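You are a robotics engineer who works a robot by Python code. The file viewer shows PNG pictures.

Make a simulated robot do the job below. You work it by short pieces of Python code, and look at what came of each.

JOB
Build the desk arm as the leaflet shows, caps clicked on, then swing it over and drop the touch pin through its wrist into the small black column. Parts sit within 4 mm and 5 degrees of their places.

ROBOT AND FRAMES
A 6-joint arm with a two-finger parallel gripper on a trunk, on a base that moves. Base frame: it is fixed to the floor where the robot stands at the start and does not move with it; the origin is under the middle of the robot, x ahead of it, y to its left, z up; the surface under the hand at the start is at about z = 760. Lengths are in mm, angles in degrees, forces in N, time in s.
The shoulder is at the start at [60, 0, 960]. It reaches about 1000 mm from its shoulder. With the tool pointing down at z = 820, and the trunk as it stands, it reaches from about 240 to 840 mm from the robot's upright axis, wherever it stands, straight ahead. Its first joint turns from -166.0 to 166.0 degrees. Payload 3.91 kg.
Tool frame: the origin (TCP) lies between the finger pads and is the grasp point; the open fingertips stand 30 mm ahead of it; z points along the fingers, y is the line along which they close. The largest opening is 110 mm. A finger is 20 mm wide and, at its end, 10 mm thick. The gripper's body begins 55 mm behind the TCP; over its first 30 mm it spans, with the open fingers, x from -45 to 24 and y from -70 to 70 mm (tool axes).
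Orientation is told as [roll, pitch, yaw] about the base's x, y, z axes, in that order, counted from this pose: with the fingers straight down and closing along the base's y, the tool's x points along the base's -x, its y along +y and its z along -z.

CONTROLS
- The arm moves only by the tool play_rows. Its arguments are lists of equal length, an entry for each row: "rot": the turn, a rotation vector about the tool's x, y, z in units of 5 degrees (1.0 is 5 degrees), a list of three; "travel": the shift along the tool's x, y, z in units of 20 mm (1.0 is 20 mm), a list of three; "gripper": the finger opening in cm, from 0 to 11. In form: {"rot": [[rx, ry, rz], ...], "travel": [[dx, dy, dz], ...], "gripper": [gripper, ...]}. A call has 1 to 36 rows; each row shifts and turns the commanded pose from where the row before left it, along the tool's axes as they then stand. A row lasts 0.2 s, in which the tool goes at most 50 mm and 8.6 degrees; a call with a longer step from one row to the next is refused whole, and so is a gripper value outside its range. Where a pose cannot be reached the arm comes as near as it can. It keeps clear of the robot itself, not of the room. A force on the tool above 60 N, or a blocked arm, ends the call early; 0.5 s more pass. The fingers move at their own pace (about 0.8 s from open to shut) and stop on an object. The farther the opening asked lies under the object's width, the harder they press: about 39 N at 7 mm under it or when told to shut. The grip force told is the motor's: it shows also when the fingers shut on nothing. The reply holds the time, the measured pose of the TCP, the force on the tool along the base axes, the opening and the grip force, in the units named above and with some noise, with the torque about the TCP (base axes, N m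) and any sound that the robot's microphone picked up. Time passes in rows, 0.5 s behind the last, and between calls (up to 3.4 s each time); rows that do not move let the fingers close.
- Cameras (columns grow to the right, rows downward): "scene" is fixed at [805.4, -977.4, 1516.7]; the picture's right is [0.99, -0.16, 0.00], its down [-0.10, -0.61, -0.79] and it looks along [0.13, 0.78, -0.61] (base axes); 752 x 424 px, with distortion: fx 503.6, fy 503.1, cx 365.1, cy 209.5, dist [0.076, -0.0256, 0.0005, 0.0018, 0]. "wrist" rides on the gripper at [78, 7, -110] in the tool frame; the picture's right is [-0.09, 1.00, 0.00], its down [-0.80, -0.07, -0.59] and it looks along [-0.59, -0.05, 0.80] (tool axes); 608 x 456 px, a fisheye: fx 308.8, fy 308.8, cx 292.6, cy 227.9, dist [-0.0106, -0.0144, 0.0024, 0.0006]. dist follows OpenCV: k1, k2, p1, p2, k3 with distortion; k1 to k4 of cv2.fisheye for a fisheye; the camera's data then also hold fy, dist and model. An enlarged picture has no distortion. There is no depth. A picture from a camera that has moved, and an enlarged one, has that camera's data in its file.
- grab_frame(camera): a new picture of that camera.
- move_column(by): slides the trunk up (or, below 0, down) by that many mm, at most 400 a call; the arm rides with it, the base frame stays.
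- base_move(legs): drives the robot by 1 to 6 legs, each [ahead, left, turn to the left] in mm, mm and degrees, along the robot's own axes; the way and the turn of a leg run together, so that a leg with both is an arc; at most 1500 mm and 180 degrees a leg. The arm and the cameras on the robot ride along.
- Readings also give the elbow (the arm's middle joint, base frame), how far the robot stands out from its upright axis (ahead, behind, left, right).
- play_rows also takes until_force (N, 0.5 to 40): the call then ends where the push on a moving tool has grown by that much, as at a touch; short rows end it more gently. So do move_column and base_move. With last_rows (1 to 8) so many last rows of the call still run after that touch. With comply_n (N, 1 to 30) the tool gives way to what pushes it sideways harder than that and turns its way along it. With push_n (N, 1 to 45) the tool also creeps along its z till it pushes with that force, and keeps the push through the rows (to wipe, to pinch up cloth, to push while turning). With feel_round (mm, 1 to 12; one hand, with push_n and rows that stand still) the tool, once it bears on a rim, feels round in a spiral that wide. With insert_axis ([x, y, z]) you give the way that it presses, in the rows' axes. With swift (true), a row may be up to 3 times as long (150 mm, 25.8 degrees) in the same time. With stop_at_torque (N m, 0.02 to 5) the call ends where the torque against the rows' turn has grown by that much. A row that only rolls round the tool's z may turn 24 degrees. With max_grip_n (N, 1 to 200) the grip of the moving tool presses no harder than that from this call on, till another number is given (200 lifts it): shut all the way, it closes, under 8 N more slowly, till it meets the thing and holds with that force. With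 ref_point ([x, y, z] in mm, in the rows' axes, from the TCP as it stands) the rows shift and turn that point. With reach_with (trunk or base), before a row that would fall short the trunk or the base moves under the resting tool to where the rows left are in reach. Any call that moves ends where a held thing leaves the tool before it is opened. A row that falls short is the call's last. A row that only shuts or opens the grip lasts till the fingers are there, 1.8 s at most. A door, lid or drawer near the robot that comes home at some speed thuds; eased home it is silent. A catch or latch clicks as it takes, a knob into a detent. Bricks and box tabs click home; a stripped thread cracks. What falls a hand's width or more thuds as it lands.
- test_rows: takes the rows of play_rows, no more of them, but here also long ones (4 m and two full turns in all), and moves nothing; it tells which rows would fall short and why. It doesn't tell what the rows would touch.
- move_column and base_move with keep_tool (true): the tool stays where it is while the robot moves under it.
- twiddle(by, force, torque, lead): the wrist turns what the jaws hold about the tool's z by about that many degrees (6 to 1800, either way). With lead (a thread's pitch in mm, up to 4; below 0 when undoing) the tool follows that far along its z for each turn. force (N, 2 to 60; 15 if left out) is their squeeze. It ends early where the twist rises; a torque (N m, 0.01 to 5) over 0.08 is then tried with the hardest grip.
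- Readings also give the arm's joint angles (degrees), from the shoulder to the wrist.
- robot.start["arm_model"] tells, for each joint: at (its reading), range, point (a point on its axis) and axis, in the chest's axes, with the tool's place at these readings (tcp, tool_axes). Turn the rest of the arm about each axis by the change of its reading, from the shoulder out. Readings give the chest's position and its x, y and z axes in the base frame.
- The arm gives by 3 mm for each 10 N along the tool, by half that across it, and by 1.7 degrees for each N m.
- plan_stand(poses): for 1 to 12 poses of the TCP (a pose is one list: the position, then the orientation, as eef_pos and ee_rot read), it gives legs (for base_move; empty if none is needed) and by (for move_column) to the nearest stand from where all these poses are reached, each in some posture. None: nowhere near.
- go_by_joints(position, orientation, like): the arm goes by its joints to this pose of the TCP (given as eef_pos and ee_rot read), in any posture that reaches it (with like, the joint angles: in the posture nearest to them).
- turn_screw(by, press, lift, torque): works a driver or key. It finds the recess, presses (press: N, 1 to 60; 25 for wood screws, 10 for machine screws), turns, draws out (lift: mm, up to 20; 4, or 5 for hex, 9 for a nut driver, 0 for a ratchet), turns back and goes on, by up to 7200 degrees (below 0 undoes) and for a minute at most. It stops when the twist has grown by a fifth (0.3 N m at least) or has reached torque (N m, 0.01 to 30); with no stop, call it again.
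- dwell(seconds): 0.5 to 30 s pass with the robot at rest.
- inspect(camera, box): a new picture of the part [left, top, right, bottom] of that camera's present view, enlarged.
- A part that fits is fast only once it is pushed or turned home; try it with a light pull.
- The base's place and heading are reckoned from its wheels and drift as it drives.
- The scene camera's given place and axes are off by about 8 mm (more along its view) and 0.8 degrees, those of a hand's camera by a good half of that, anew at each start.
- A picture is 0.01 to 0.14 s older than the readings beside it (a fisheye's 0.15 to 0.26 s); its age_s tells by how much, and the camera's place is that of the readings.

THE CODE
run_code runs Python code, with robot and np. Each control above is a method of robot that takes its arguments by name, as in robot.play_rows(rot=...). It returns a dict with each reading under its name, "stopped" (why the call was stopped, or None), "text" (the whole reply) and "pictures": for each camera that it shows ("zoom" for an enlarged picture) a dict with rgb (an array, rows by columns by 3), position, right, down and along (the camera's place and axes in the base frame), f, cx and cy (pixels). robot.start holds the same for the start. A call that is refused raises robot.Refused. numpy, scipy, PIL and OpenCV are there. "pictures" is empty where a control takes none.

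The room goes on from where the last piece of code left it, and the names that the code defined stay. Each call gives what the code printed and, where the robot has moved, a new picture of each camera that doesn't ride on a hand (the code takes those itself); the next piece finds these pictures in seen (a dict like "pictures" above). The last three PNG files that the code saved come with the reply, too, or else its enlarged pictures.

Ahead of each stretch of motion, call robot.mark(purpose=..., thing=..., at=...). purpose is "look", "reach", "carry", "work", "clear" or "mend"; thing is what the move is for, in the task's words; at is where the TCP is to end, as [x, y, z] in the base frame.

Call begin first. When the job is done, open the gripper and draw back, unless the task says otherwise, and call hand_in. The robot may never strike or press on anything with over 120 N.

Request:
begin()

```text
The code runs in /workdir/runs/start0.
time_s: 0.0
eef_pos: [487.0, 173.1, 1055.8]
ee_rot: [0.0, -0.1, 0.0]
ft_force: [-0.6, -0.3, 0.2]
wrist_torque: [0.01, -0.01, 0.01]
finger_gap: 109.9
grip_force: 0.0
joint angles: [-30.2, 21.5, 0.0, 79.2, 0.0, 79.3, 30.2]
elbow: [156.2, 54.8, 1378.6]
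trunk travel left (down, up): [-375.0, 165.0]
robot x, y, heading: [-2.1, 1.5, -0.1]
stands out: [536.0, 280.0, 280.0, 280.0]
chest position: [-0.2, 1.2, 959.1]
chest axes: [[1.0, 0.0, -0.0007], [0.0, 1.0, -0.0006], [0.0007, 0.0006, 1.0]]
at 0 s; pictures: scene
```

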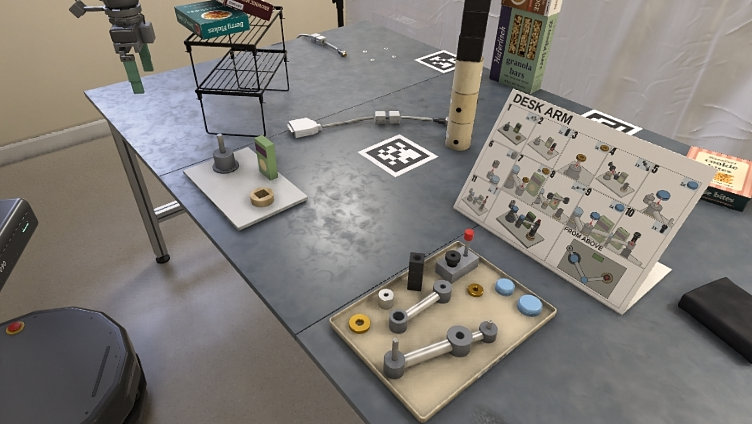

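```python
from PIL import Image
import json
print(robot.start.keys())
print(robot.start.get('arm_model'))
for k,v in robot.start['pictures'].items(): print(k,{a:b for a,b in v.items() if a!='rgb'})
r=robot.inspect(camera='scene',box=[450,80,720,320])
z=r['pictures']['zoom']; print(z['rgb'].shape,{a:b for a,b in z.items() if a!='rgb'})
Image.fromarray(z['rgb']).save('leaf.png')
r=robot.inspect(camera='scene',box=[320,220,570,424])
z=r['pictures']['zoom']; Image.fromarray(z['rgb']).save('tray.png')
r=robot.inspect(camera='scene',box=[170,120,320,240])
z=r['pictures']['zoom']; Image.fromarray(z['rgb']).save('base.png')
```

```text
dict_keys(['stopped', 'text', 'time_s', 'eef_pos', 'ee_rot', 'ft_force', 'wrist_torque', 'finger_gap', 'grip_force', 'joint angles', 'elbow', 'trunk travel left (down, up)', 'robot x, y, heading', 'stands out', 'chest position', 'chest axes', 'pictures', 'arm_model'])
{'at': [-30.23, 21.53, 0.0, 79.19, 0.0, 79.27, 30.23], 'range': [[-164.0, 164.0], [-84.0, 118.0], [0.0, 0.0], [2.0, 152.0], [-164.0, 164.0], [-115.0, 115.0], [-172.0, 172.0]], 'point': [[59.5, -0.5, -179.8], [59.3, -0.6, 0.2], [100.2, 23.2, 120.2], [155.2, 55.2, 418.6], [245.0, 107.6, 348.1], [485.6, 172.5, 302.8], [485.7, 172.5, 232.8]], 'axis': [[0.0007, 0.0006, -1.0], [-0.5035, 0.864, 0.0002], [0.0, 0.0, 0.0], [-0.5035, 0.864, 0.0002], [0.849, 0.4948, -0.1852], [-0.5035, 0.864, 0.0001], [0.0007, 0.0006, -1.0]], 'slides': [False, False, False, False, False, False, False], 'tcp': [485.8, 172.6, 97.8], 'tool_axes': [[-1.0, -0.0001, -0.0007], [-0.0001, 1.0, 0.0006], [0.0007, 0.0006, -1.0]]}
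scene {'position': array([ 805.4, -977.4, 1516.7]), 'right': array([ 0.987 , -0.1608,  0.    ]), 'down': array([-0.0988, -0.6067, -0.7887]), 'along': array([ 0.1268,  0.7785, -0.6147]), 'f': 503.6, 'cx': 365.1, 'cy': 209.5, 'fy': 503.1, 'dist': array([ 0.076 , -0.0256,  0.0005,  0.0018,  0.    ]), 'model': 'radial', 'age_s': 0.025}
wrist {'position': array([ 410.3,  180.8, 1166.4]), 'right': array([ 8.700e-02,  9.962e-01, -7.000e-04]), 'down': array([ 0.8002, -0.0694,  0.5957]), 'along': array([ 0.5933, -0.0524, -0.8032]), 'f': 308.8, 'cx': 292.6, 'cy': 227.9, 'fy': 308.8, 'dist': array([-0.0106, -0.0144,  0.0024,  0.0006]), 'model': 'fisheye', 'age_s': 0.165}
(421, 752, 3) {'position': array([ 805.4, -977.4, 1516.7]), 'right': array([ 0.987 , -0.1608,  0.    ]), 'down': array([-0.0988, -0.6067, -0.7887]), 'along': array([ 0.1268,  0.7785, -0.6147]), 'f': 887.7, 'cx': 81.4, 'cy': 226.8, 'age_s': 0.025}
at 0 s; pictures: leaf.png, tray.png, base.png
```

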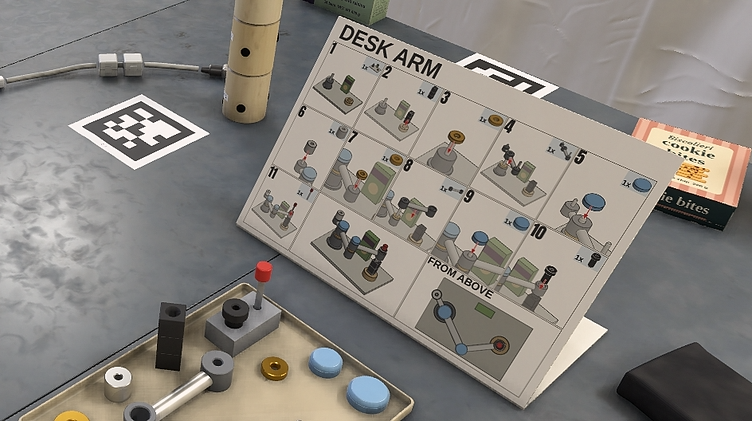

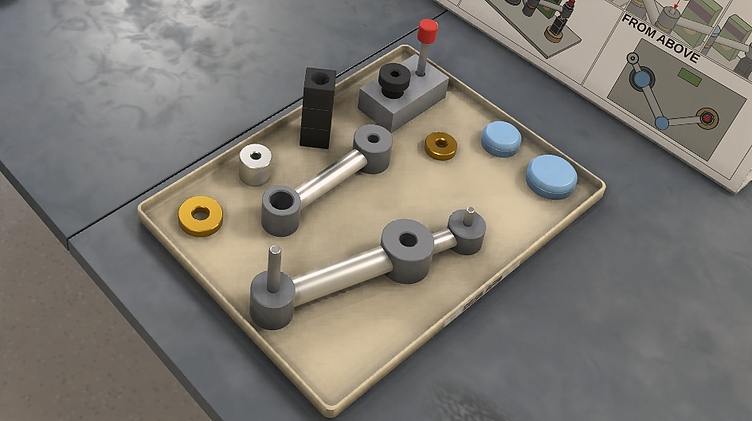

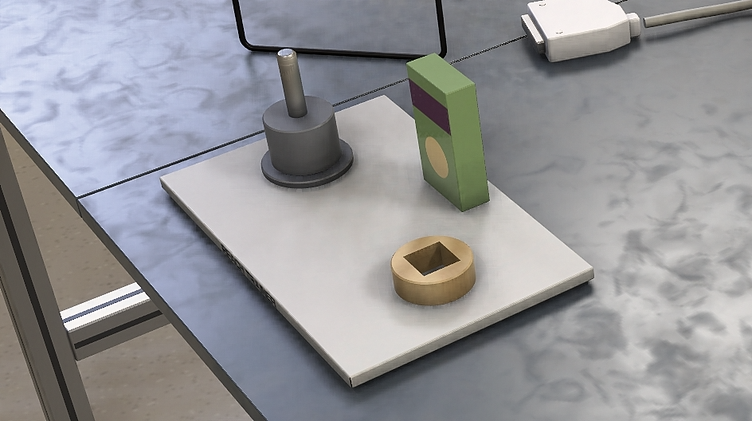

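```python
import cv2
def zoom(box,cam='scene',name=None):
    r=robot.inspect(camera=cam,box=box)
    z=r['pictures']['zoom']
    if name: Image.fromarray(z['rgb']).save(name)
    return z
# mosaic with f=6x
F6=503.6*6
tiles=[]
for y0 in range(70,330,60):
    for x0 in range(440,730,110):
        x0=min(x0,752-126)
        tiles.append(zoom([x0,y0,x0+125,y0+70]))
print([ (round(t['f']),round(t['cx']),round(t['cy'])) for t in tiles])
def mosaic(tiles,f,u0,v0,W,H):
    out=np.zeros((H,W,3),np.float32); wt=np.zeros((H,W,1),np.float32)
    U,V=np.meshgrid(np.arange(W),np.arange(H))
    x=(U+u0)/f; y=(V+v0)/f
    for t in tiles:
        mx=(x*t['f']+t['cx']).astype(np.float32); my=(y*t['f']+t['cy']).astype(np.float32)
        h,w=t['rgb'].shape[:2]
        m=((mx>1)&(mx<w-2)&(my>1)&(my<h-2))[...,None]
        out+=cv2.remap(t['rgb'],mx,my,cv2.INTER_CUBIC)*m; wt+=m
    return (out/np.maximum(wt,1)).astype(np.uint8)
M=mosaic(tiles,F6,(440-365)*6,(70-209)*6,1700,1500)
Image.fromarray(M).save('mos.png')
```

```text
[(3028, -440, 833), (3039, -1082, 830), (3060, -1526, 829), (3032, -442, 477), (3056, -1094, 477), (3082, -1543, 477), (3032, -442, 117), (3056, -1094, 117), (3085, -1545, 117), (3028, -441, -240), (3042, -1085, -238), (3067, -1532, -238), (3035, -440, -597), (3035, -1078, -589), (3049, -1516, -586)]
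at 0 s; pictures: mos.png
```

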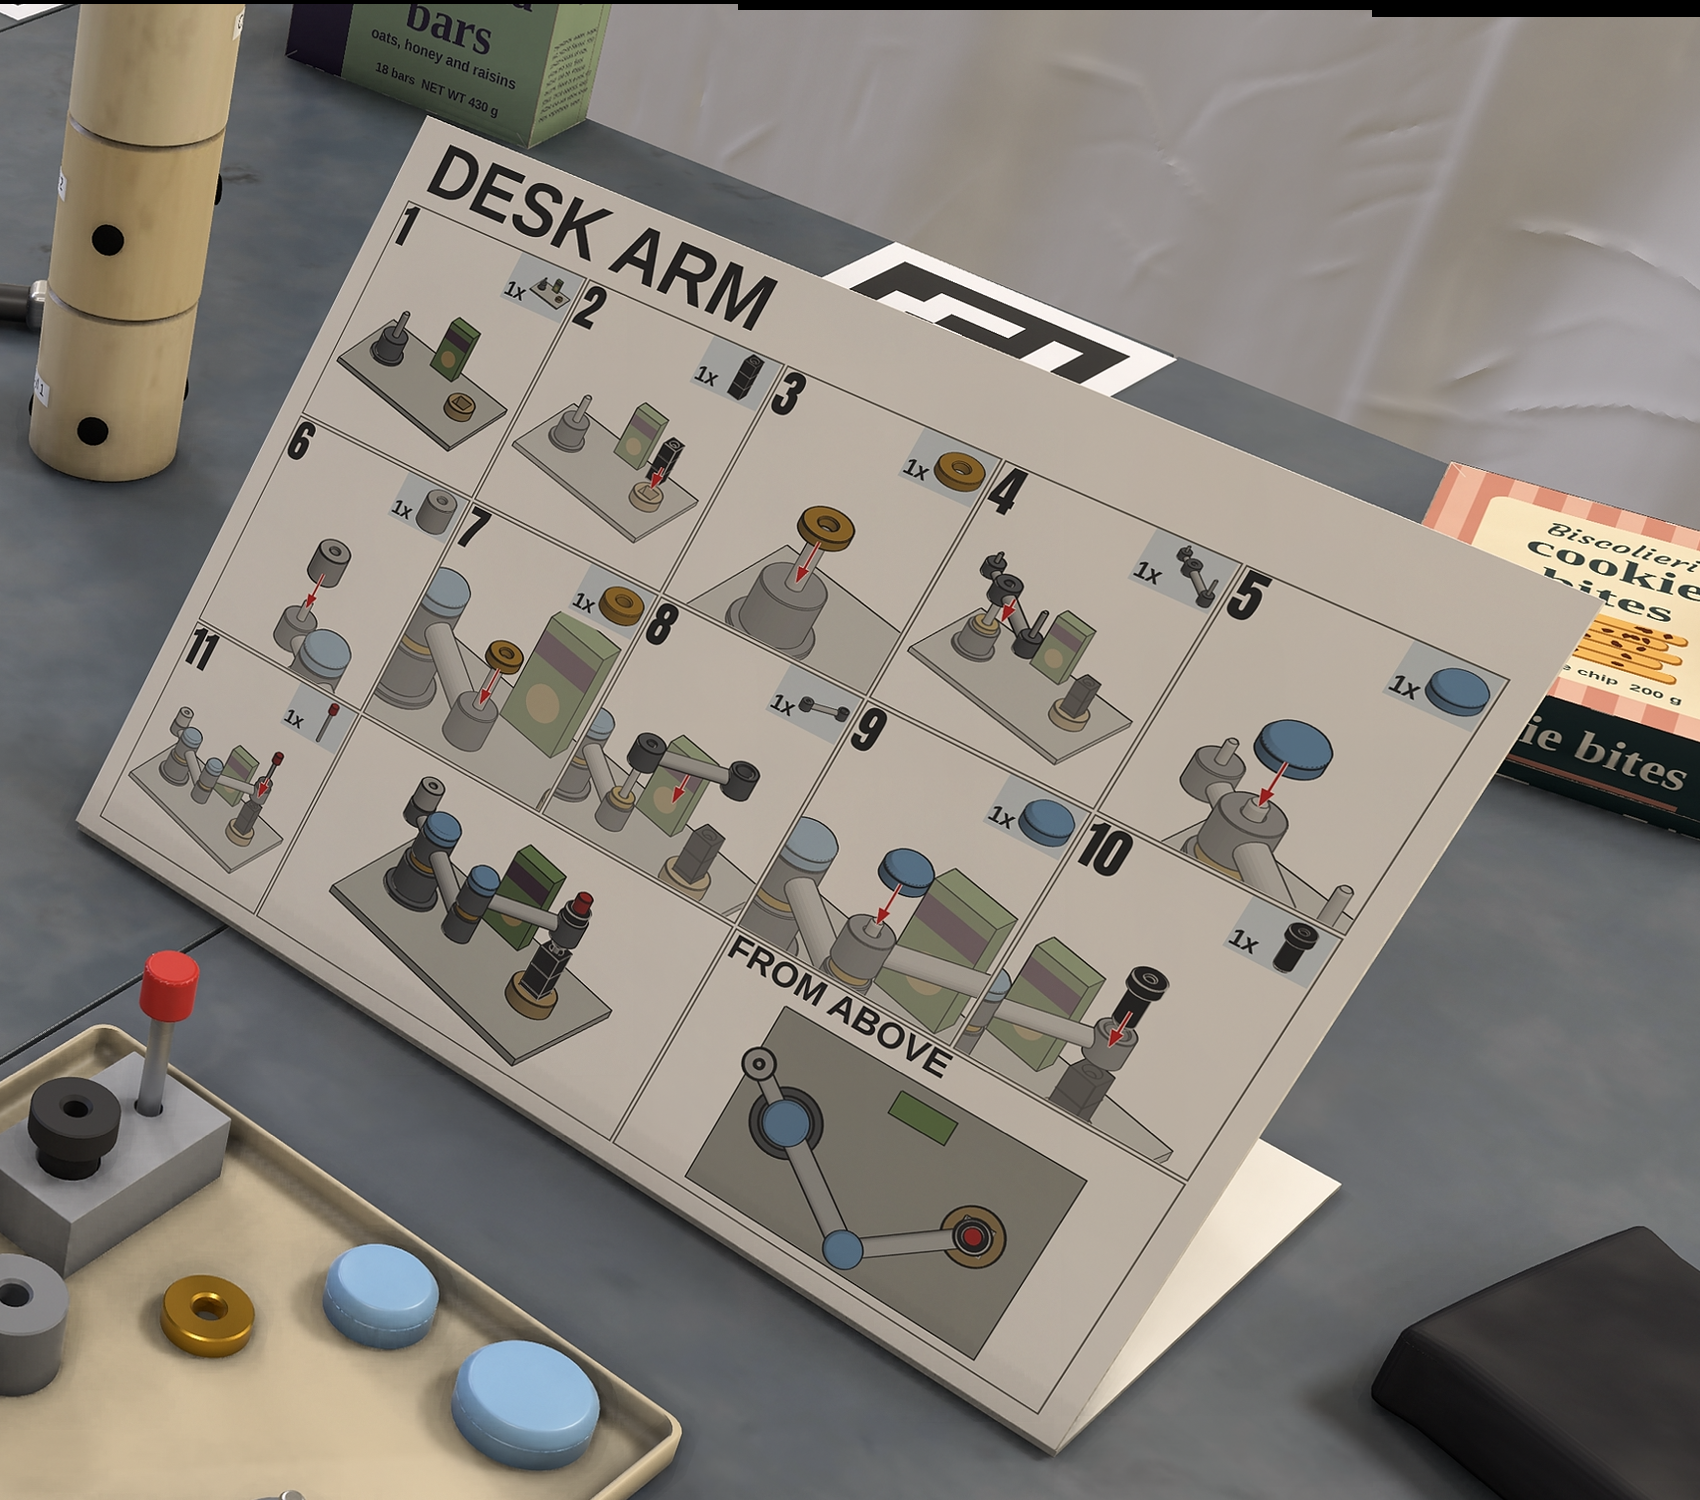

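```python
src=np.float32([[428,116],[1603,601],[1056,1454],[77,822]])
Wd,Hd=2000,1414
Hm=cv2.getPerspectiveTransform(src,np.float32([[0,0],[Wd,0],[Wd,Hd],[0,Hd]]))
L=cv2.warpPerspective(M,Hm,(Wd,Hd),flags=cv2.INTER_CUBIC)
Image.fromarray(L).save('leafrect.png')
def scene_mos(x0,y0,x1,y1):
    tiles=[]
    for y in range(y0,y1,60):
        for x in range(x0,x1,110):
            xx=min(x,752-126); yy=min(y,424-71)
            tiles.append(zoom([xx,yy,xx+125,yy+70]))
    u0,v0=(x0-365)*6,(y0-209)*6
    Mx=mosaic(tiles,F6,u0,v0,(x1-x0)*6,(y1-y0)*6)
    t=tiles[0]
    return dict(rgb=Mx,position=t['position'],right=t['right'],down=t['down'],along=t['along'],f=F6,cx=-u0,cy=-v0)
TR0=scene_mos(320,220,570,424); Image.fromarray(TR0['rgb']).save('tray.png')
BS0=scene_mos(170,120,320,240); Image.fromarray(BS0['rgb']).save('base.png')
```

```text
at 0 s; pictures: leafrect.png, tray.png, base.png
```

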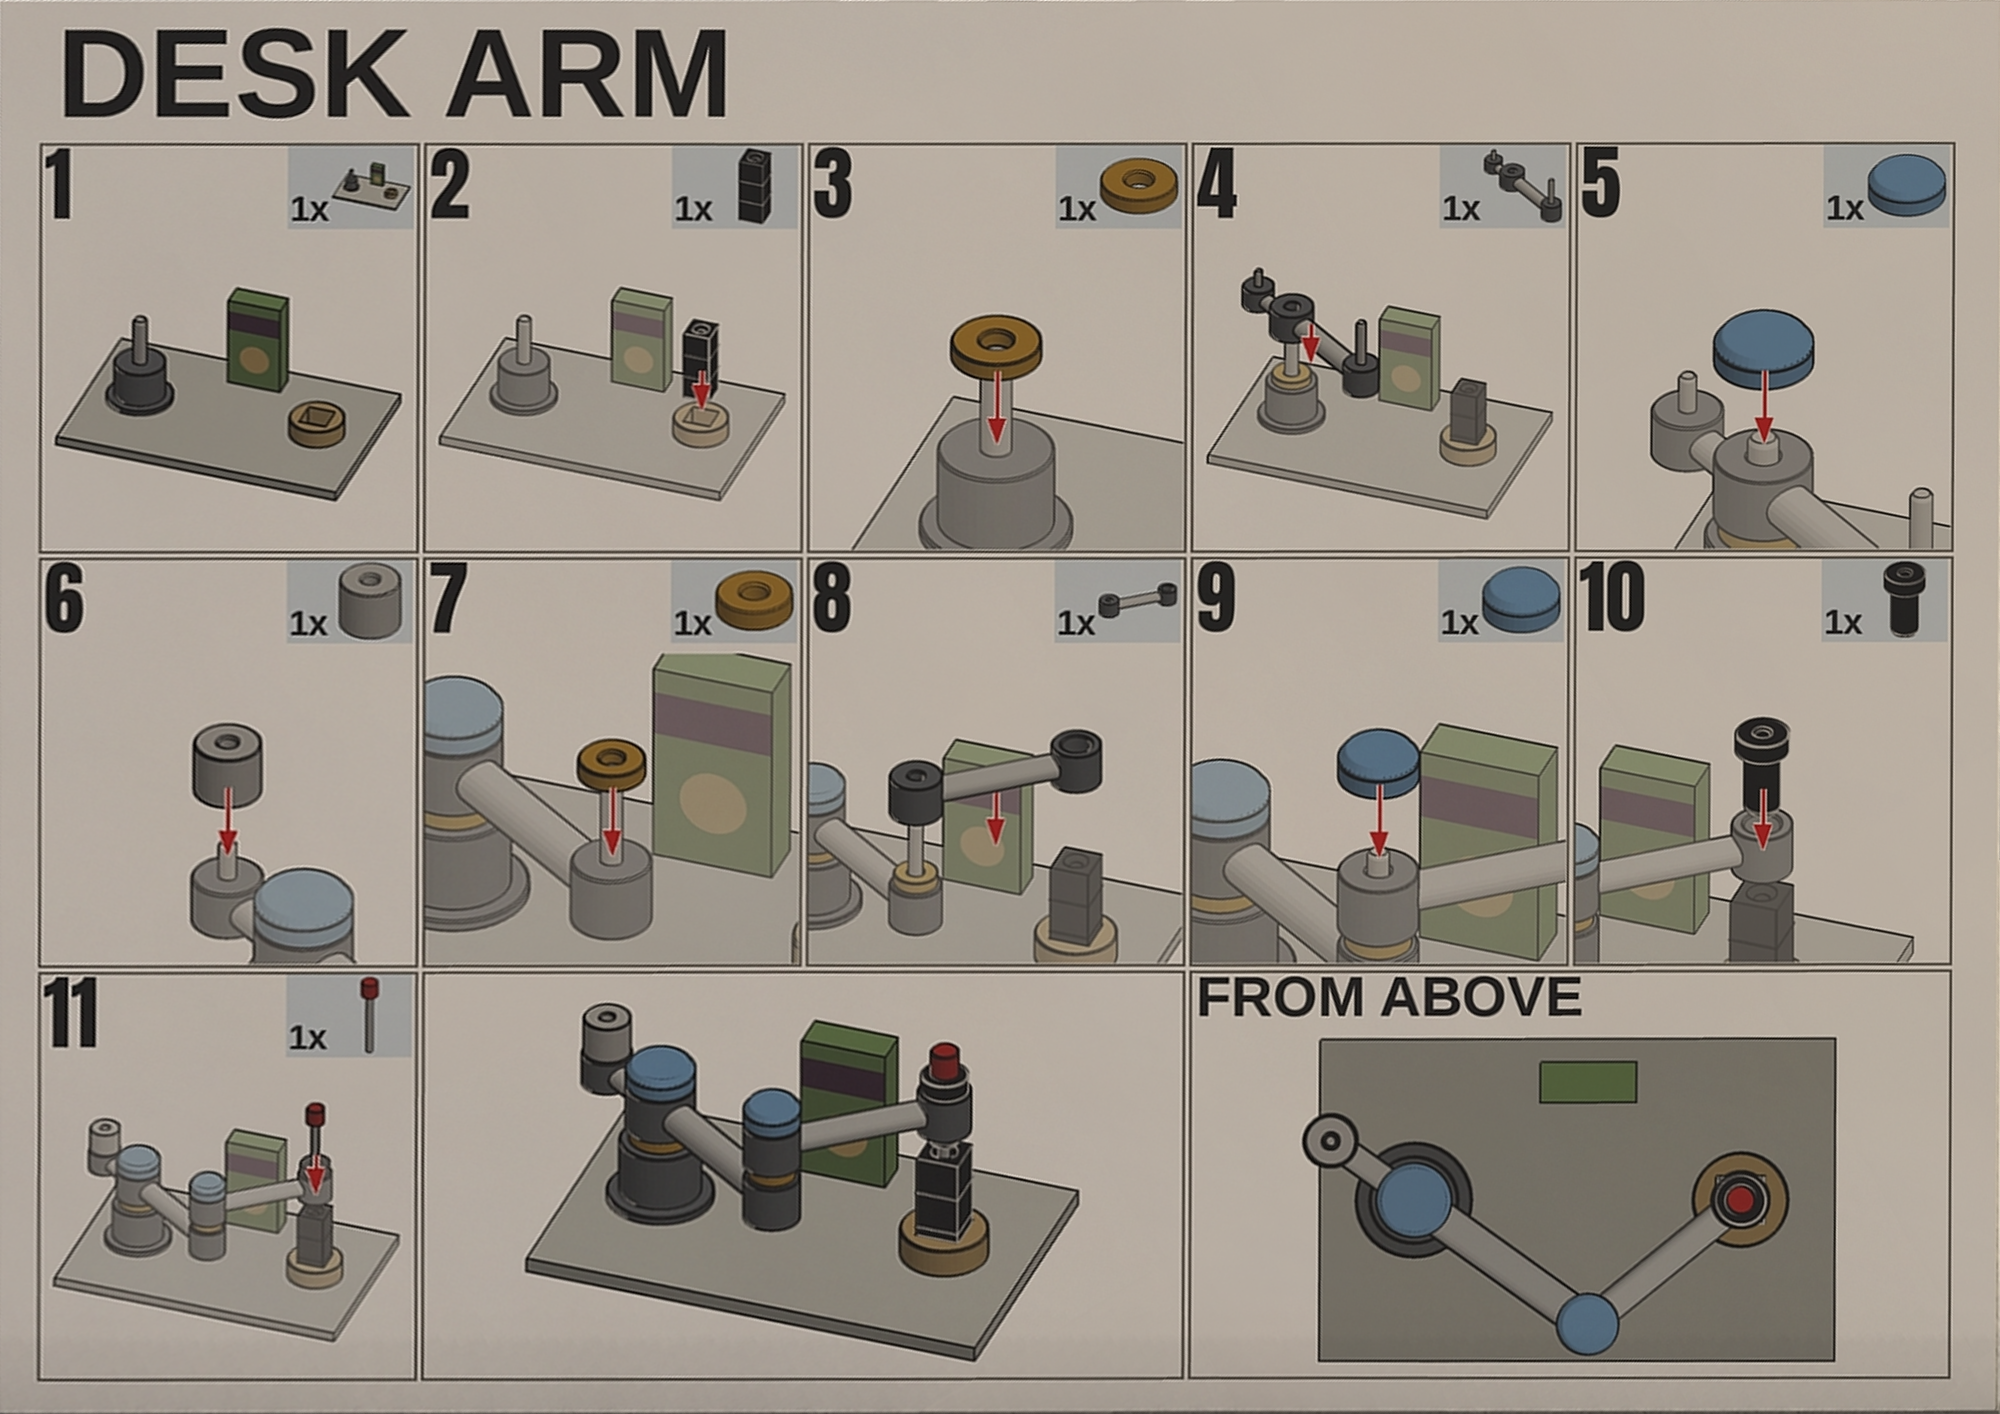

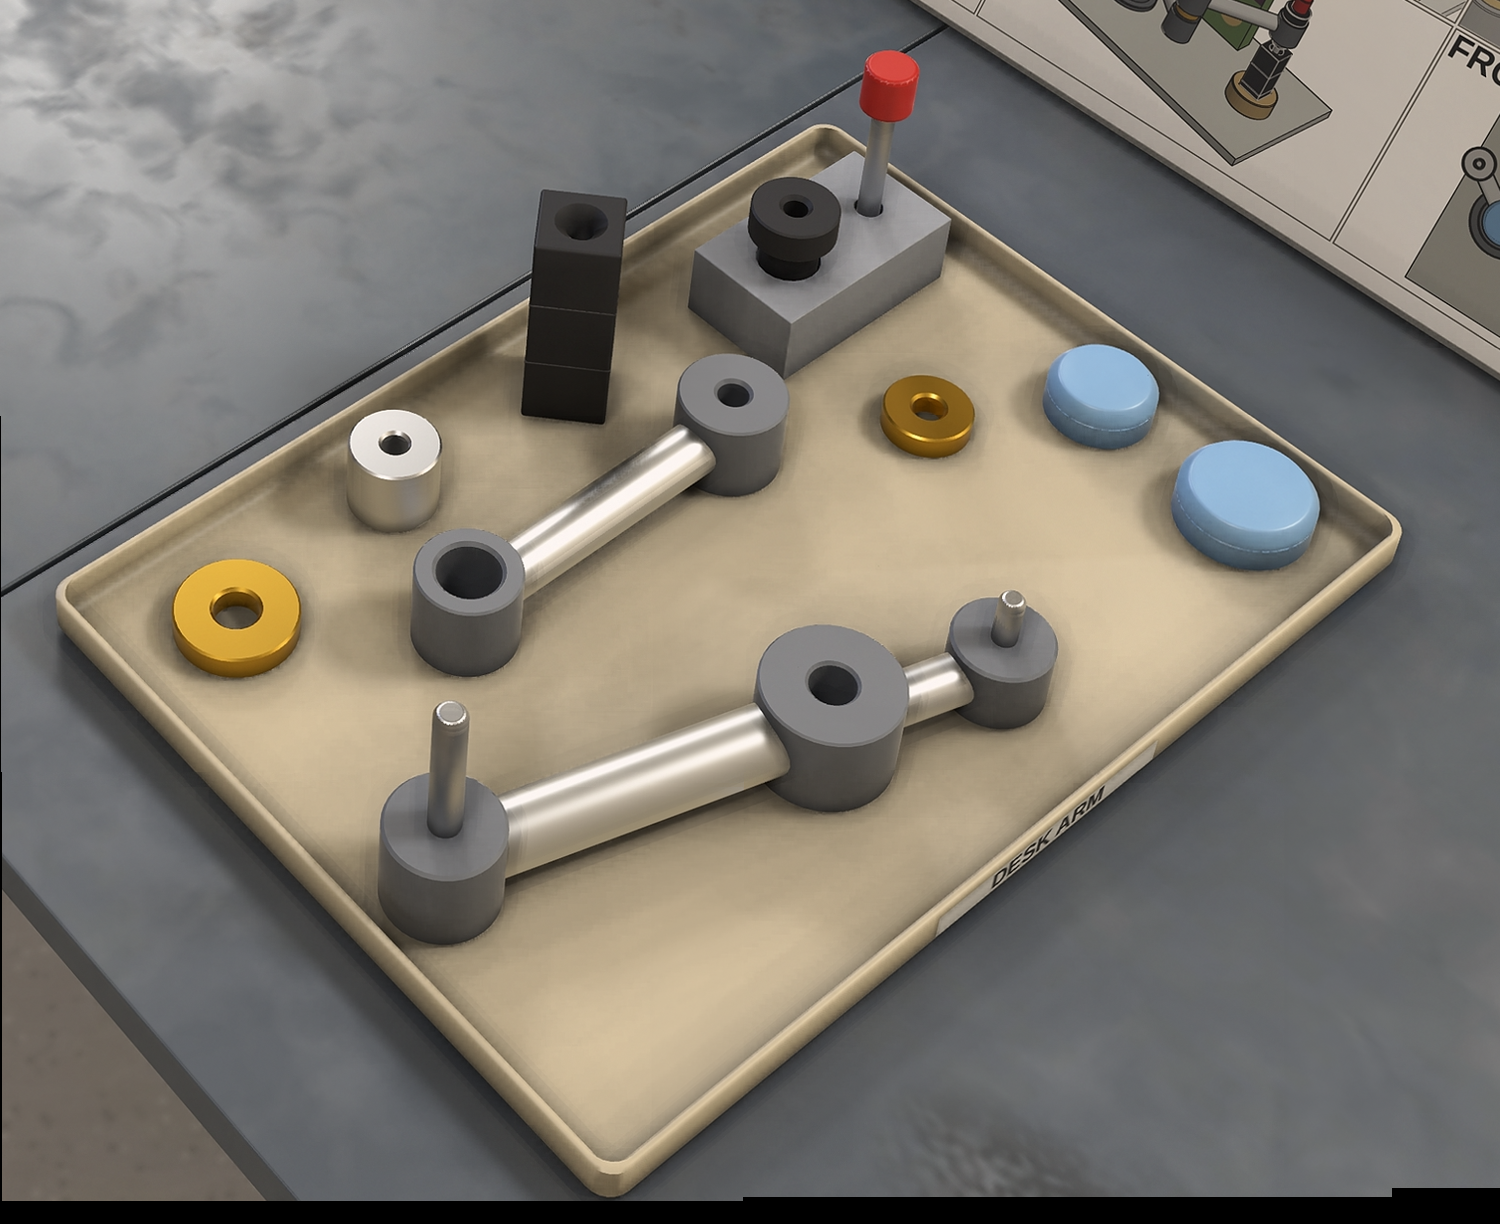

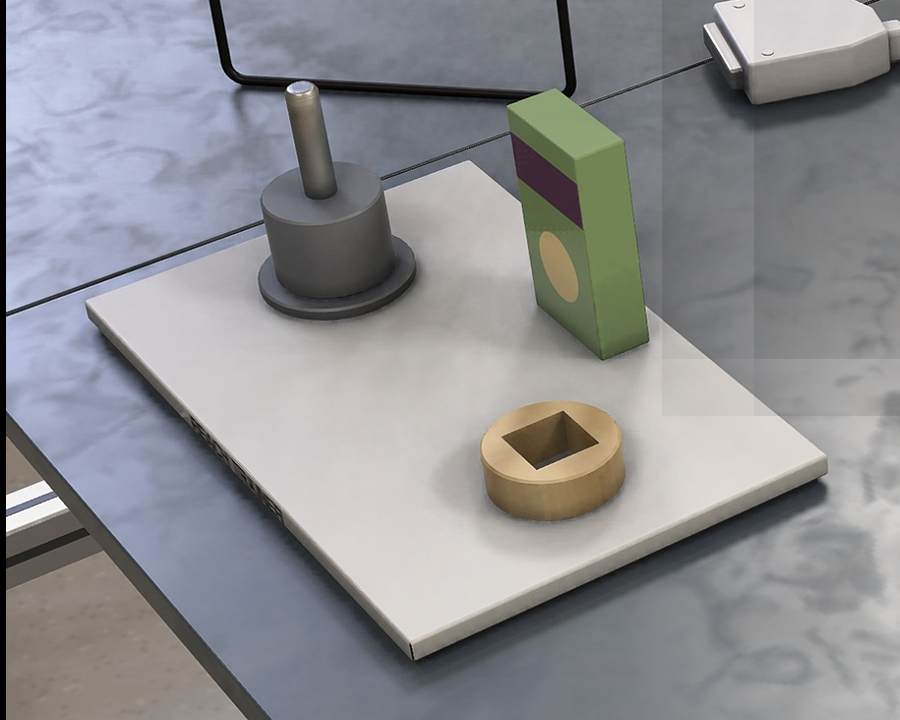

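```python
def ray(c,u,v):
    if c.get('model')=='fisheye':
        K=np.array([[c['f'],0,c['cx']],[0,c['fy'],c['cy']],[0,0,1]])
        x,y=cv2.fisheye.undistortPoints(np.array([[[u,v]]],float),K,np.array(c['dist'],float))[0,0]
    elif c.get('model')=='radial':
        K=np.array([[c['f'],0,c['cx']],[0,c['fy'],c['cy']],[0,0,1]])
        x,y=cv2.undistortPoints(np.array([[[u,v]]],float),K,np.array(c['dist'],float))[0,0]
    else:
        x=(u-c['cx'])/c['f']; y=(v-c['cy'])/c['f']
    d=x*np.array(c['right'])+y*np.array(c['down'])+np.array(c['along'])
    return d/np.linalg.norm(d)
def atz(c,u,v,z):
    d=ray(c,u,v); p=np.array(c['position']); return p+d*(z-p[2])/d[2]
def proj(c,P):
    q=np.atleast_2d(np.array(P,float))-np.array(c['position'])
    R=np.array([c['right'],c['down'],c['along']]); R=np.linalg.inv(R.T)
    q=q@R.T
    if c.get('model')=='fisheye':
        r=np.hypot(q[:,0],q[:,1]); th=np.arctan2(r,q[:,2]); k=c['dist']
        td=th*(1+k[0]*th**2+k[1]*th**4+k[2]*th**6+k[3]*th**8)
        o=np.c_[q[:,0]/r*td*c['f']+c['cx'],q[:,1]/r*td*c['fy']+c['cy']]
    else:
        o=np.c_[q[:,0]/q[:,2]*c['f']+c['cx'],q[:,1]/q[:,2]*c['f']+c['cy']]
    return o if np.ndim(P)>1 else o[0]
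np.set_printoptions(precision=2,suppress=True,linewidth=160)
for n,(u,v,z) in dict(c1=(86,301,768),c2=(469,160,768),c3=(827,457,768),c4=(413,643,768),sock=(551,440,786),ped=(322,193,810),ptip=(302,89,855),g1=(603,359,768),g2=(649,342,768),g3=(537,305,768)).items(): print(n,atz(BS0,u,v,z))
for n,(u,v,z) in dict(t1=(58,595,775),t2=(823,124,775),t3=(1402,528,775),t4=(610,1175,775),w1=(236,607,771),wt=(394,443,787),col=(581,221,835),f1=(732,394,790),f2=(468,570,790),w2=(929,405,771),cs=(1102,385,775),cb=(1246,490,775),u1=(444,825,790),u2=(833,684,790),u3=(1003,638,785),sl=(796,208,810),pin=(891,68,850)).items(): print(n,atz(TR0,u,v,z))
r=robot.grab_frame(camera='wrist'); W0=r['pictures']['wrist']
Image.fromarray(W0['rgb']).resize((1216,912),Image.LANCZOS).save('w.png')
print(r['text'])
```

```text
c1 [508.47 216.14 768.  ]
c2 [675.16 312.57 768.  ]
c3 [827.16  45.31 768.  ]
c4 [661.01 -49.72 768.  ]
sock [715.86  50.64 786.  ]
ped [618.48 221.87 810.  ]
ptip [616.69 235.77 855.  ]
g1 [736.08 132.86 768.  ]
g2 [756.19 142.87 768.  ]
g3 [707.61 180.43 768.  ]
t1 [ 839.26 -358.34  775.  ]
t2 [1141.72 -183.64  775.  ]
t3 [1265.16 -400.23  775.  ]
t4 [ 961.29 -573.43  775.  ]
w1 [ 893.79 -368.68  771.  ]
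wt [ 952.46 -323.7   787.  ]
col [1021.89 -281.16  835.  ]
f1 [1065.19 -323.11  790.  ]
f2 [ 964.27 -381.43  790.  ]
w2 [1135.63 -321.45  771.  ]
cs [1194.09 -325.58  775.  ]
cb [1222.63 -377.15  775.  ]
u1 [ 937.92 -471.07  790.  ]
u2 [1062.   -441.25  790.  ]
u3 [1119.92 -429.27  785.  ]
sl [1103.7  -261.15  810.  ]
pin [1139.19 -240.03  850.  ]
taken
at 0 s; pictures: w.png
```

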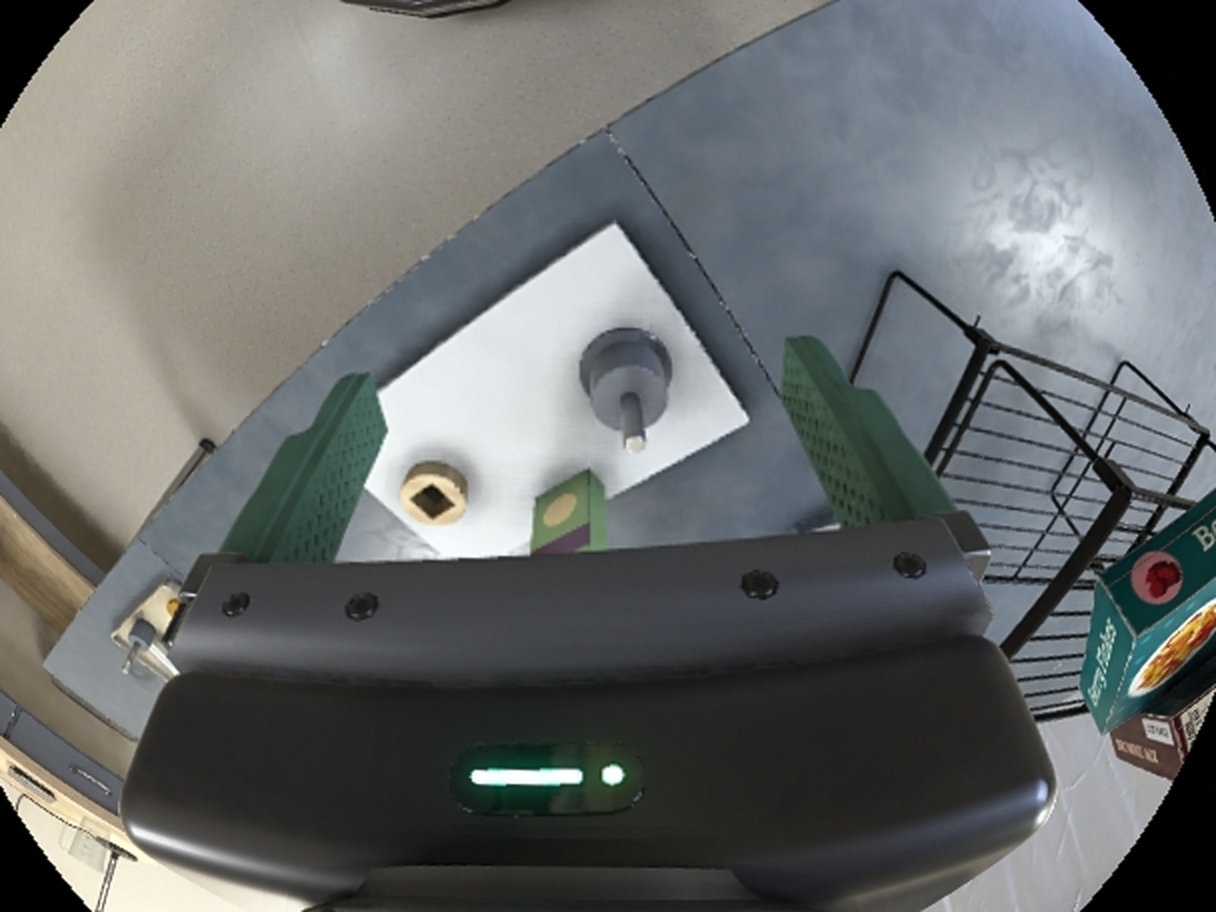

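```python
import time
t0=time.time()
for i in range(4):
    r=robot.grab_frame(camera='wrist'); w=r['pictures']['wrist']
    print({k:v for k,v in r.items() if k not in('pictures','text')}, w['position'],w['along'],w['right'])
print(time.time()-t0)
S0=robot.start['pictures']['scene']
c30,s30=np.cos(np.radians(30)),np.sin(np.radians(30))
def tf(p): return np.array([p[0]*c30+p[1]*s30,-p[0]*s30+p[1]*c30,p[2]])
for n,(u,v,z) in dict(e1=(85,91,760),e2=(296,335,760),e3=(368,422,760),leg=(162,260,0),tower=(458,143,760),lf1=(454,208,760),lf2=(622,315,760),rack1=(207,133,760),rack2=(265,136,760)).items(): p=atz(S0,u,v,z); print(n,p,tf(p))
p=atz(W0,103,223,0); print('leg2',p,tf(p))
G0=scene_mos(80,0,200,110); Image.fromarray(G0['rgb']).save('g.png')
z=zoom([170,90,400,290],'wrist','wz.png'); print({a:b for a,b in z.items() if a!='rgb'},z['rgb'].shape)
print(robot.plan_stand(poses=[[618,222,900,0,0,30],[1222,-377,800,0,0,30],[1139,-240,950,0,0,30],[938,-471,800,0,0,30],[600,290,960,0,0,30]]))
```

```text
{'stopped': None, 'taken': ''} [ 410.3  180.8 1166.4] [ 0.59 -0.05 -0.8 ] [ 0.09  1.   -0.  ]
{'stopped': None, 'taken': ''} [ 410.3  180.8 1166.4] [ 0.59 -0.05 -0.8 ] [ 0.09  1.   -0.  ]
{'stopped': None, 'taken': ''} [ 410.3  180.8 1166.4] [ 0.59 -0.05 -0.8 ] [ 0.09  1.   -0.  ]
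{'stopped': None, 'taken': ''} [ 410.3  180.8 1166.4] [ 0.59 -0.05 -0.8 ] [ 0.09  1.   -0.  ]
4.426943302154541
e1 [125.91 782.35 760.  ] [500.21 614.58 760.  ]
e2 [ 775.04 -370.4   760.  ] [ 486.01 -708.3   760.  ]
e3 [ 878.31 -556.61  760.  ] [ 482.34 -921.19  760.  ]
leg [198.89 735.3    0.  ] [539.9  537.35   0.  ]
tower [1280.86  250.26  760.  ] [1234.38 -423.7   760.  ]
lf1 [1177.06  -48.1   760.  ] [ 995.32 -630.18  760.  ]
lf2 [1388.91 -418.08  760.  ] [  993.79 -1056.52   760.  ]
rack1 [551.87 427.62 760.  ] [691.75  94.39 760.  ]
rack2 [723.06 383.04 760.  ] [817.71 -29.81 760.  ]
leg2 [1151.15 -907.18    0.  ] [  543.34 -1361.21     0.  ]
{'position': array([ 410.3,  180.8, 1166.4]), 'right': array([ 0.09,  1.  , -0.  ]), 'down': array([ 0.8 , -0.07,  0.6 ]), 'along': array([ 0.59, -0.05, -0.8 ]), 'f': 717.0, 'cx': 326.2, 'cy': 409.8, 'age_s': 0.165} (608, 608, 3)
{'stopped': None, 'text': 'legs: [[600.0, -225.0, 0.0]]\nby: 100.0', 'legs': [[600.0, -225.0, 0.0]], 'by': 100.0, 'pictures': {}}
at 0 s; pictures: scene, g.png, wz.png
```

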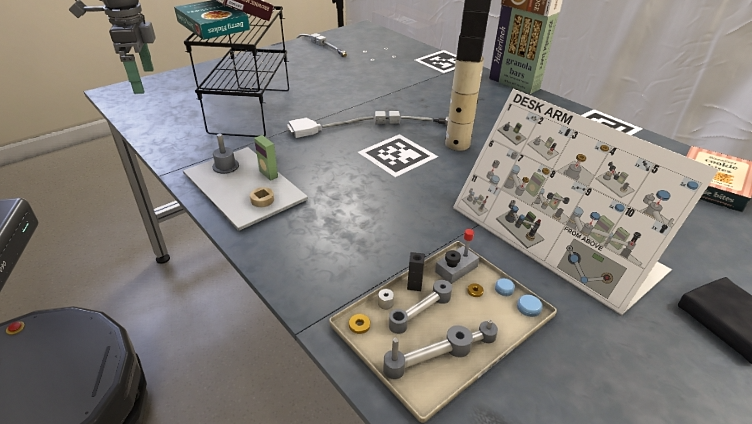

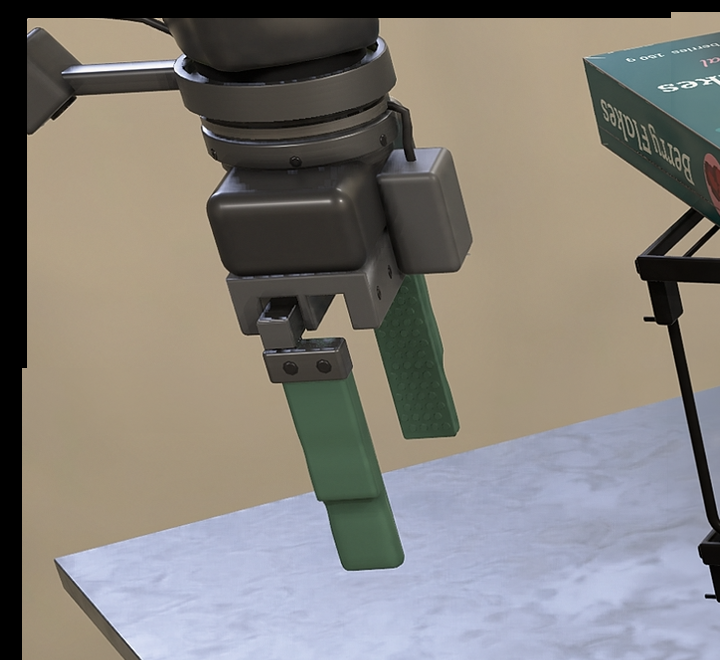

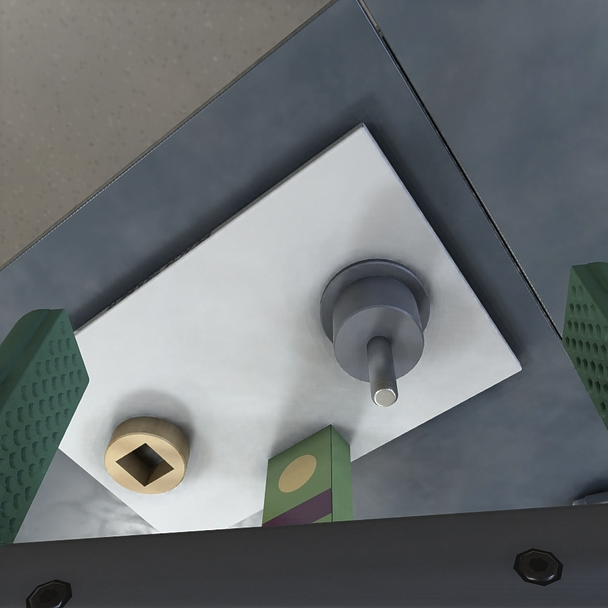

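```python
from scipy.spatial.transform import Rotation as Rot
from scipy.optimize import least_squares
from scipy import ndimage as ndi
import pickle
def n2raw(cam,x,y):
    x=np.asarray(x,float);y=np.asarray(y,float)
    if cam=='wrist':
        r=np.hypot(x,y)+1e-12; th=np.arctan(r); k=W0['dist']
        td=th*(1+k[0]*th**2+k[1]*th**4+k[2]*th**6+k[3]*th**8)
        return x/r*td*308.8+292.6,y/r*td*308.8+227.9
    r2=x*x+y*y; s=1+.076*r2-.0256*r2*r2
    return (x*s+2*.0005*x*y+.0018*(r2+2*x*x))*503.6+365.1,(y*s+.0005*(r2+2*y*y)+2*.0018*x*y)*503.1+209.5
def mosn(cam,x0,y0,x1,y1,f,name=None):
    """pinhole mosaic over normalised coords"""
    tw,th=(540,540) if cam=='wrist' else (680,370)
    nx=int(np.ceil((x1-x0)*f/tw)); ny=int(np.ceil((y1-y0)*f/th))
    Wc,Hc=(608,456) if cam=='wrist' else (752,424)
    tiles=[]
    for i in range(nx):
        for j in range(ny):
            xs=np.linspace(x0+(x1-x0)*i/nx-6/f,x0+(x1-x0)*(i+1)/nx+6/f,5); ys=np.linspace(y0+(y1-y0)*j/ny-6/f,y0+(y1-y0)*(j+1)/ny+6/f,5)
            u,v=n2raw(cam,*np.meshgrid(xs,ys))
            b=[max(0,int(u.min())),max(0,int(v.min())),min(Wc,int(u.max())+1),min(Hc,int(v.max())+1)]
            if b[2]-b[0]<8 or b[3]-b[1]<8: continue
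            tiles.append(zoom(b,cam))
    u0,v0=round(x0*f),round(y0*f)
    Mx=mosaic(tiles,f,u0,v0,int((x1-x0)*f),int((y1-y0)*f))
    t=tiles[0]
    c=dict(rgb=Mx,position=np.array(t['position']),right=np.array(t['right']),down=np.array(t['down']),along=np.array(t['along']),f=f,cx=-u0,cy=-v0,cam=cam)
    if name: Image.fromarray(Mx).save(name)
    return c
WA=mosn('wrist',-0.5,-0.45,0.55,0.22,1600,'wa.png')
def tri(obs):
    A=np.zeros((3,3));b=np.zeros(3)
    for c,u,v in obs:
        d=ray(c,u,v);P=np.eye(3)-np.outer(d,d);A+=P;b+=P@c['position']
    p=np.linalg.solve(A,b)
    return p,[float(np.linalg.norm(np.cross(p-c['position'],ray(c,u,v)))) for c,u,v in obs]
RK=scene_mos(160,0,310,150); Image.fromarray(RK['rgb']).save('rk.png')
```

```text
at 0 s; pictures: wa.png, rk.png
```

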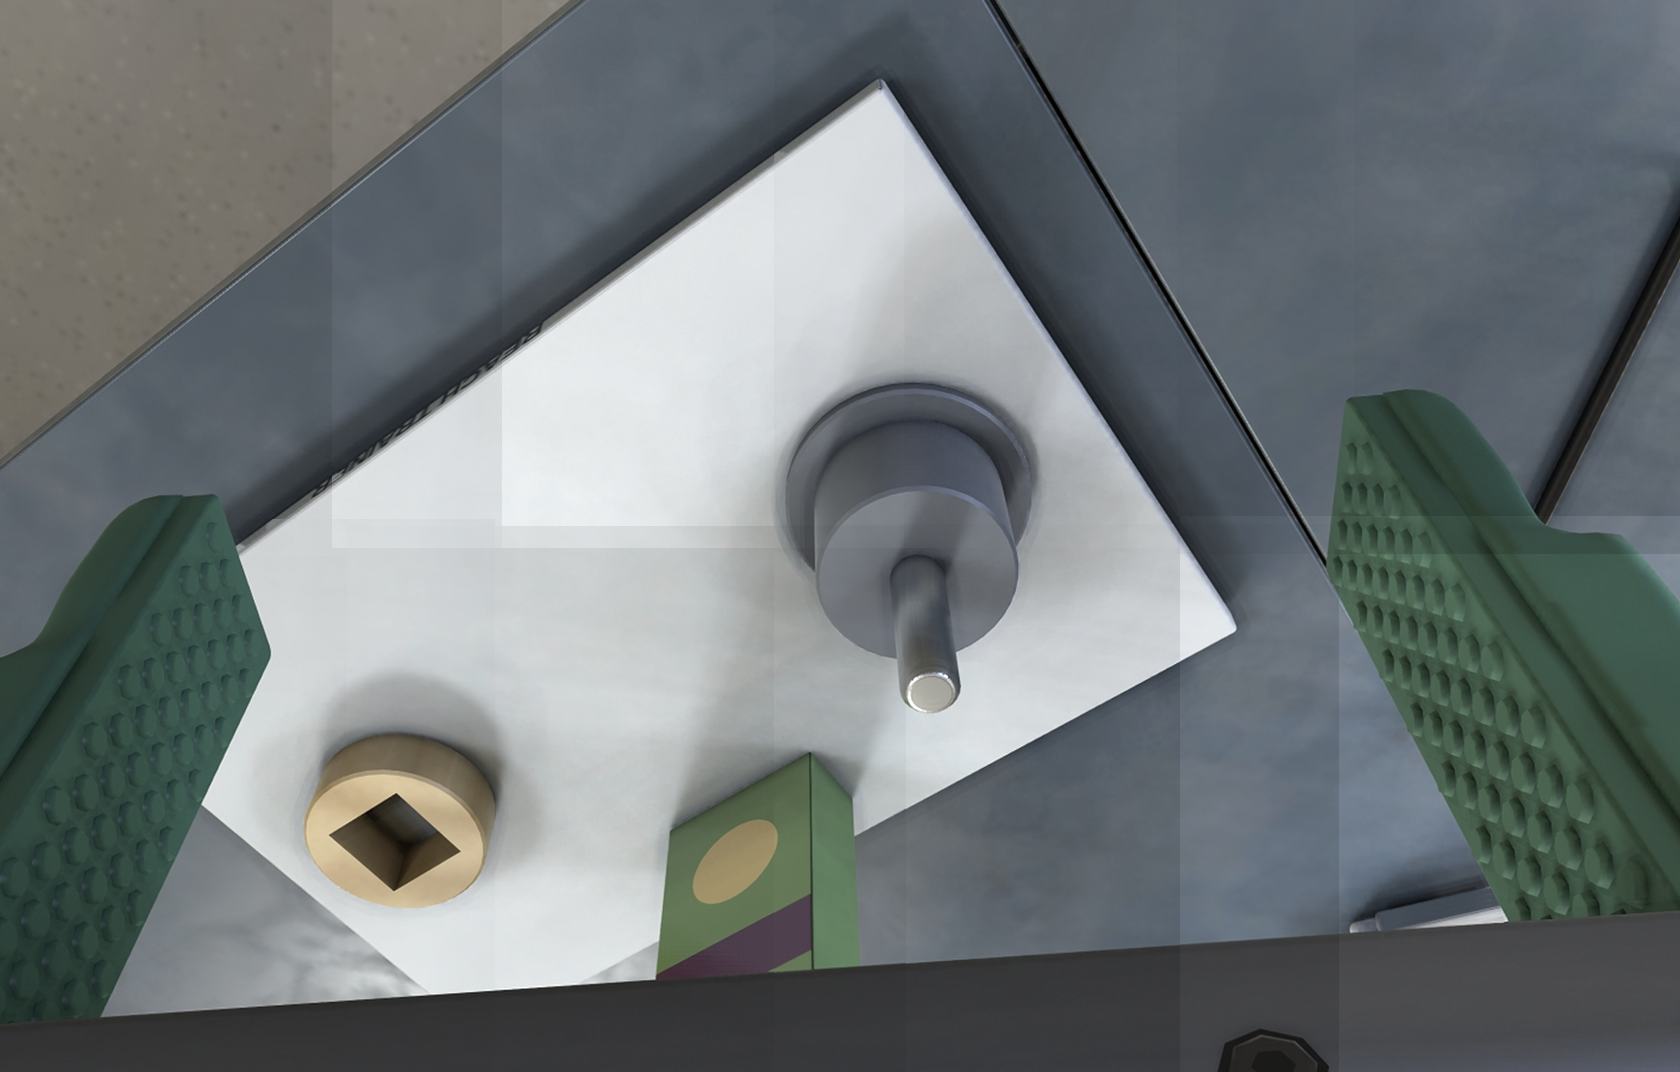

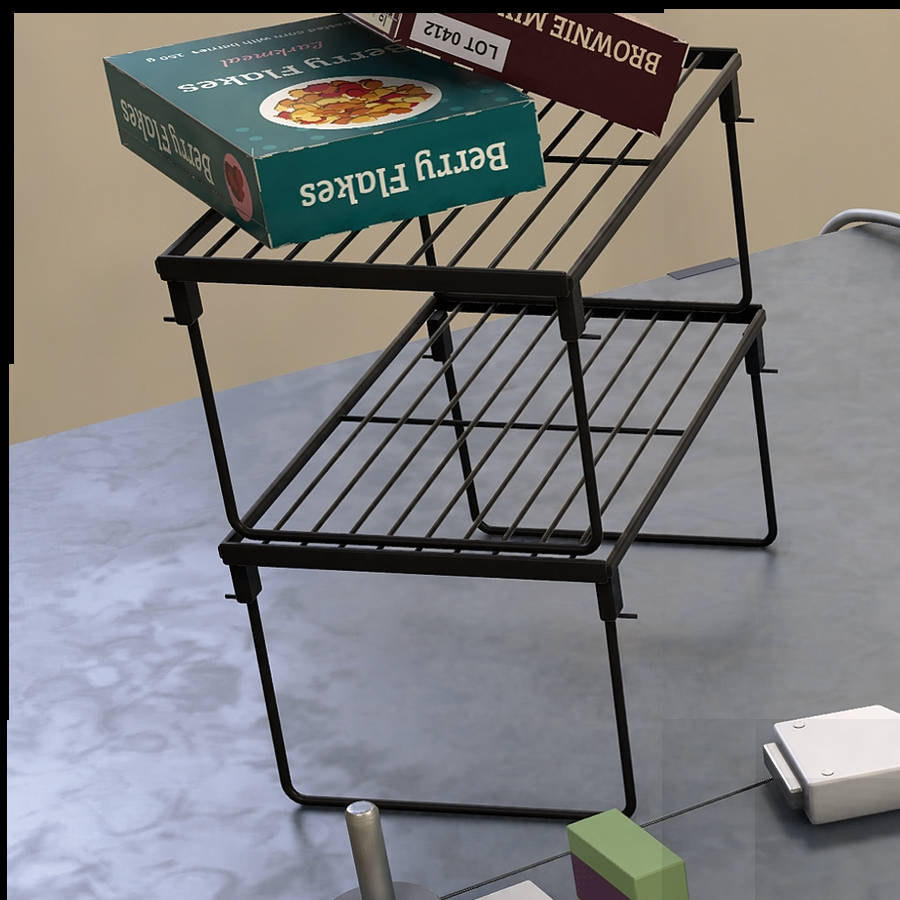

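```python
def mosaic(tiles,f,u0,v0,W,H):
    out=np.zeros((H,W,3),np.float32); wt=np.zeros((H,W,1),np.float32)
    U,V=np.meshgrid(np.arange(W),np.arange(H))
    x=(U+u0)/f; y=(V+v0)/f
    for t in tiles:
        mx=(x*t['f']+t['cx']).astype(np.float32); my=(y*t['f']+t['cy']).astype(np.float32)
        h,w=t['rgb'].shape[:2]
        m=np.clip(np.minimum(np.minimum(mx-1,w-2-mx),np.minimum(my-1,h-2-my)),0,60)[...,None]
        im=cv2.remap(t['rgb'],mx,my,cv2.INTER_CUBIC).astype(np.float32)
        ov=(m[...,0]>0)&(wt[...,0]>0)
        if ov.sum()>300:
            a=out[ov]/wt[ov]; b=im[ov]; ok=(a.max(1)<245)&(b.max(1)<245)&(b.min(1)>15)
            if ok.sum()>100: im*=np.median(a[ok]/b[ok],0)
        out+=im*m; wt+=m
    return np.clip(out/np.maximum(wt,1e-6),0,255).astype(np.uint8)
for n,a,b in [('c1',(86,301),(881,86)),('c2',(469,160),(1236,628)),('ptip',(302,89),(931,692)),('s1',(501,436),(396,793)),('s2',(563,411),(460,851)),('s3',(599,442),(394,891)),('s4',(536,469),(329,835)),('g3',(537,305),(810,752))]:
    print(n,*tri([(BS0,*a),(WA,*b)]))
print('rack top corner',tri([(RK,160,262),(W0,1122/2,490/2)]))
print('rack mid corner',tri([(RK,222,548),(W0,990/2,345/2)]))
print('box',tri([(RK,270,247),(W0,1080/2,690/2)]),tri([(RK,252,160),(W0,1105/2,732/2)]))
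print('finger',tri([(G0,456,434),(WA,1326,568)]),tri([(G0,404,437),(WA,1347,399)]))
for u,v in[(216,496),(271,654),(1347,399),(1326,568)]: print(atz(WA,u,v,1026.2))
```

```text
c1 [514.23 190.45 783.8 ] [0.643692172425951, 0.6436921724260698]
c2 [675.78 284.91 781.65] [2.9227596848974944, 2.922759684897741]
ptip [621.59 192.6  876.8 ] [2.2856814415033444, 2.2856814415033386]
s1 [697.49  36.   800.38] [0.3768866781317587, 0.37688667813173726]
s2 [722.03  49.86 799.96] [0.5454003577212728, 0.5454003577210056]
s3 [736.28  25.97 800.  ] [0.43622056032014067, 0.43622056032020695]
s4 [711.63  11.87 800.14] [0.08394727879060644, 0.08394727879083053]
g3 [708.51 158.14 781.38] [1.2799230156867514, 1.279923015686817]
rack top corner (array([ 550.22,  392.24, 1037.29]), [8.453135189580328, 8.453135189580829])
rack mid corner (array([550.15, 392.07, 907.88]), [4.2609746879305, 4.26097468793044])
box (array([ 607.27,  361.53, 1071.47]), [10.804031109766697, 10.804031109767184]) (array([ 605.24,  364.22, 1101.01]), [4.562038023412491, 4.562038023412689])
finger (array([ 497.15,  225.8 , 1036.36]), [4.013714841824961, 4.013714841824714]) (array([ 478.16,  224.84, 1037.6 ]), [3.272808322080383, 3.272808322080374])
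[ 481.4   116.53 1026.2 ]
[ 500.35  116.61 1026.2 ]
[ 480.56  226.69 1026.2 ]
[ 499.29  226.72 1026.2 ]
at 0 s; pictures: none, as the robot has not moved
```

```python
R0=np.diag([-1.,1,-1])
def Rt(yaw,roll=0,pitch=0): return Rot.from_euler('xyz',[roll,pitch,yaw],degrees=True).as_matrix()@R0
def rows_from(P,Rs,G):
    rot=[];tr=[]
    for i in range(1,len(P)):
        tr.append((Rs[i-1].T@(P[i]-P[i-1])/20).tolist())
        rot.append((Rot.from_matrix(Rs[i-1].T@Rs[i]).as_rotvec(degrees=True)/5).tolist())
    return dict(rot=rot,travel=tr,gripper=[float(g)/10 for g in G])
p0=np.array([486.5,173.5,1056.]); B=np.array([455,-440,0.])
T=[([1215,-400,800],0),([1215,-400,930],30),([1135,-262,1000],0),([935,-490,800],14),([621,193,960],84),([621,193,840],30),([570,245,980],60),([610,65,880],125),([717,31,1010],30)]
for p,y in T:
    rw=rows_from([p0,np.array(p)-B],[Rt(0),Rt(y)],[110])
    print(p,y,robot.test_rows(**rw)['text'])
```

```text
[1215, -400, 800] 0 every row is in reach
[1215, -400, 930] 30 every row is in reach
[1135, -262, 1000] 0 every row is in reach
[935, -490, 800] 14 every row is in reach
[621, 193, 960] 84 every row is in reach
[621, 193, 840] 30 every row is in reach
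[570, 245, 980] 60 every row is in reach
[610, 65, 880] 125 every row is in reach
[717, 31, 1010] 30 every row is in reach
at 0 s; pictures: scene
```

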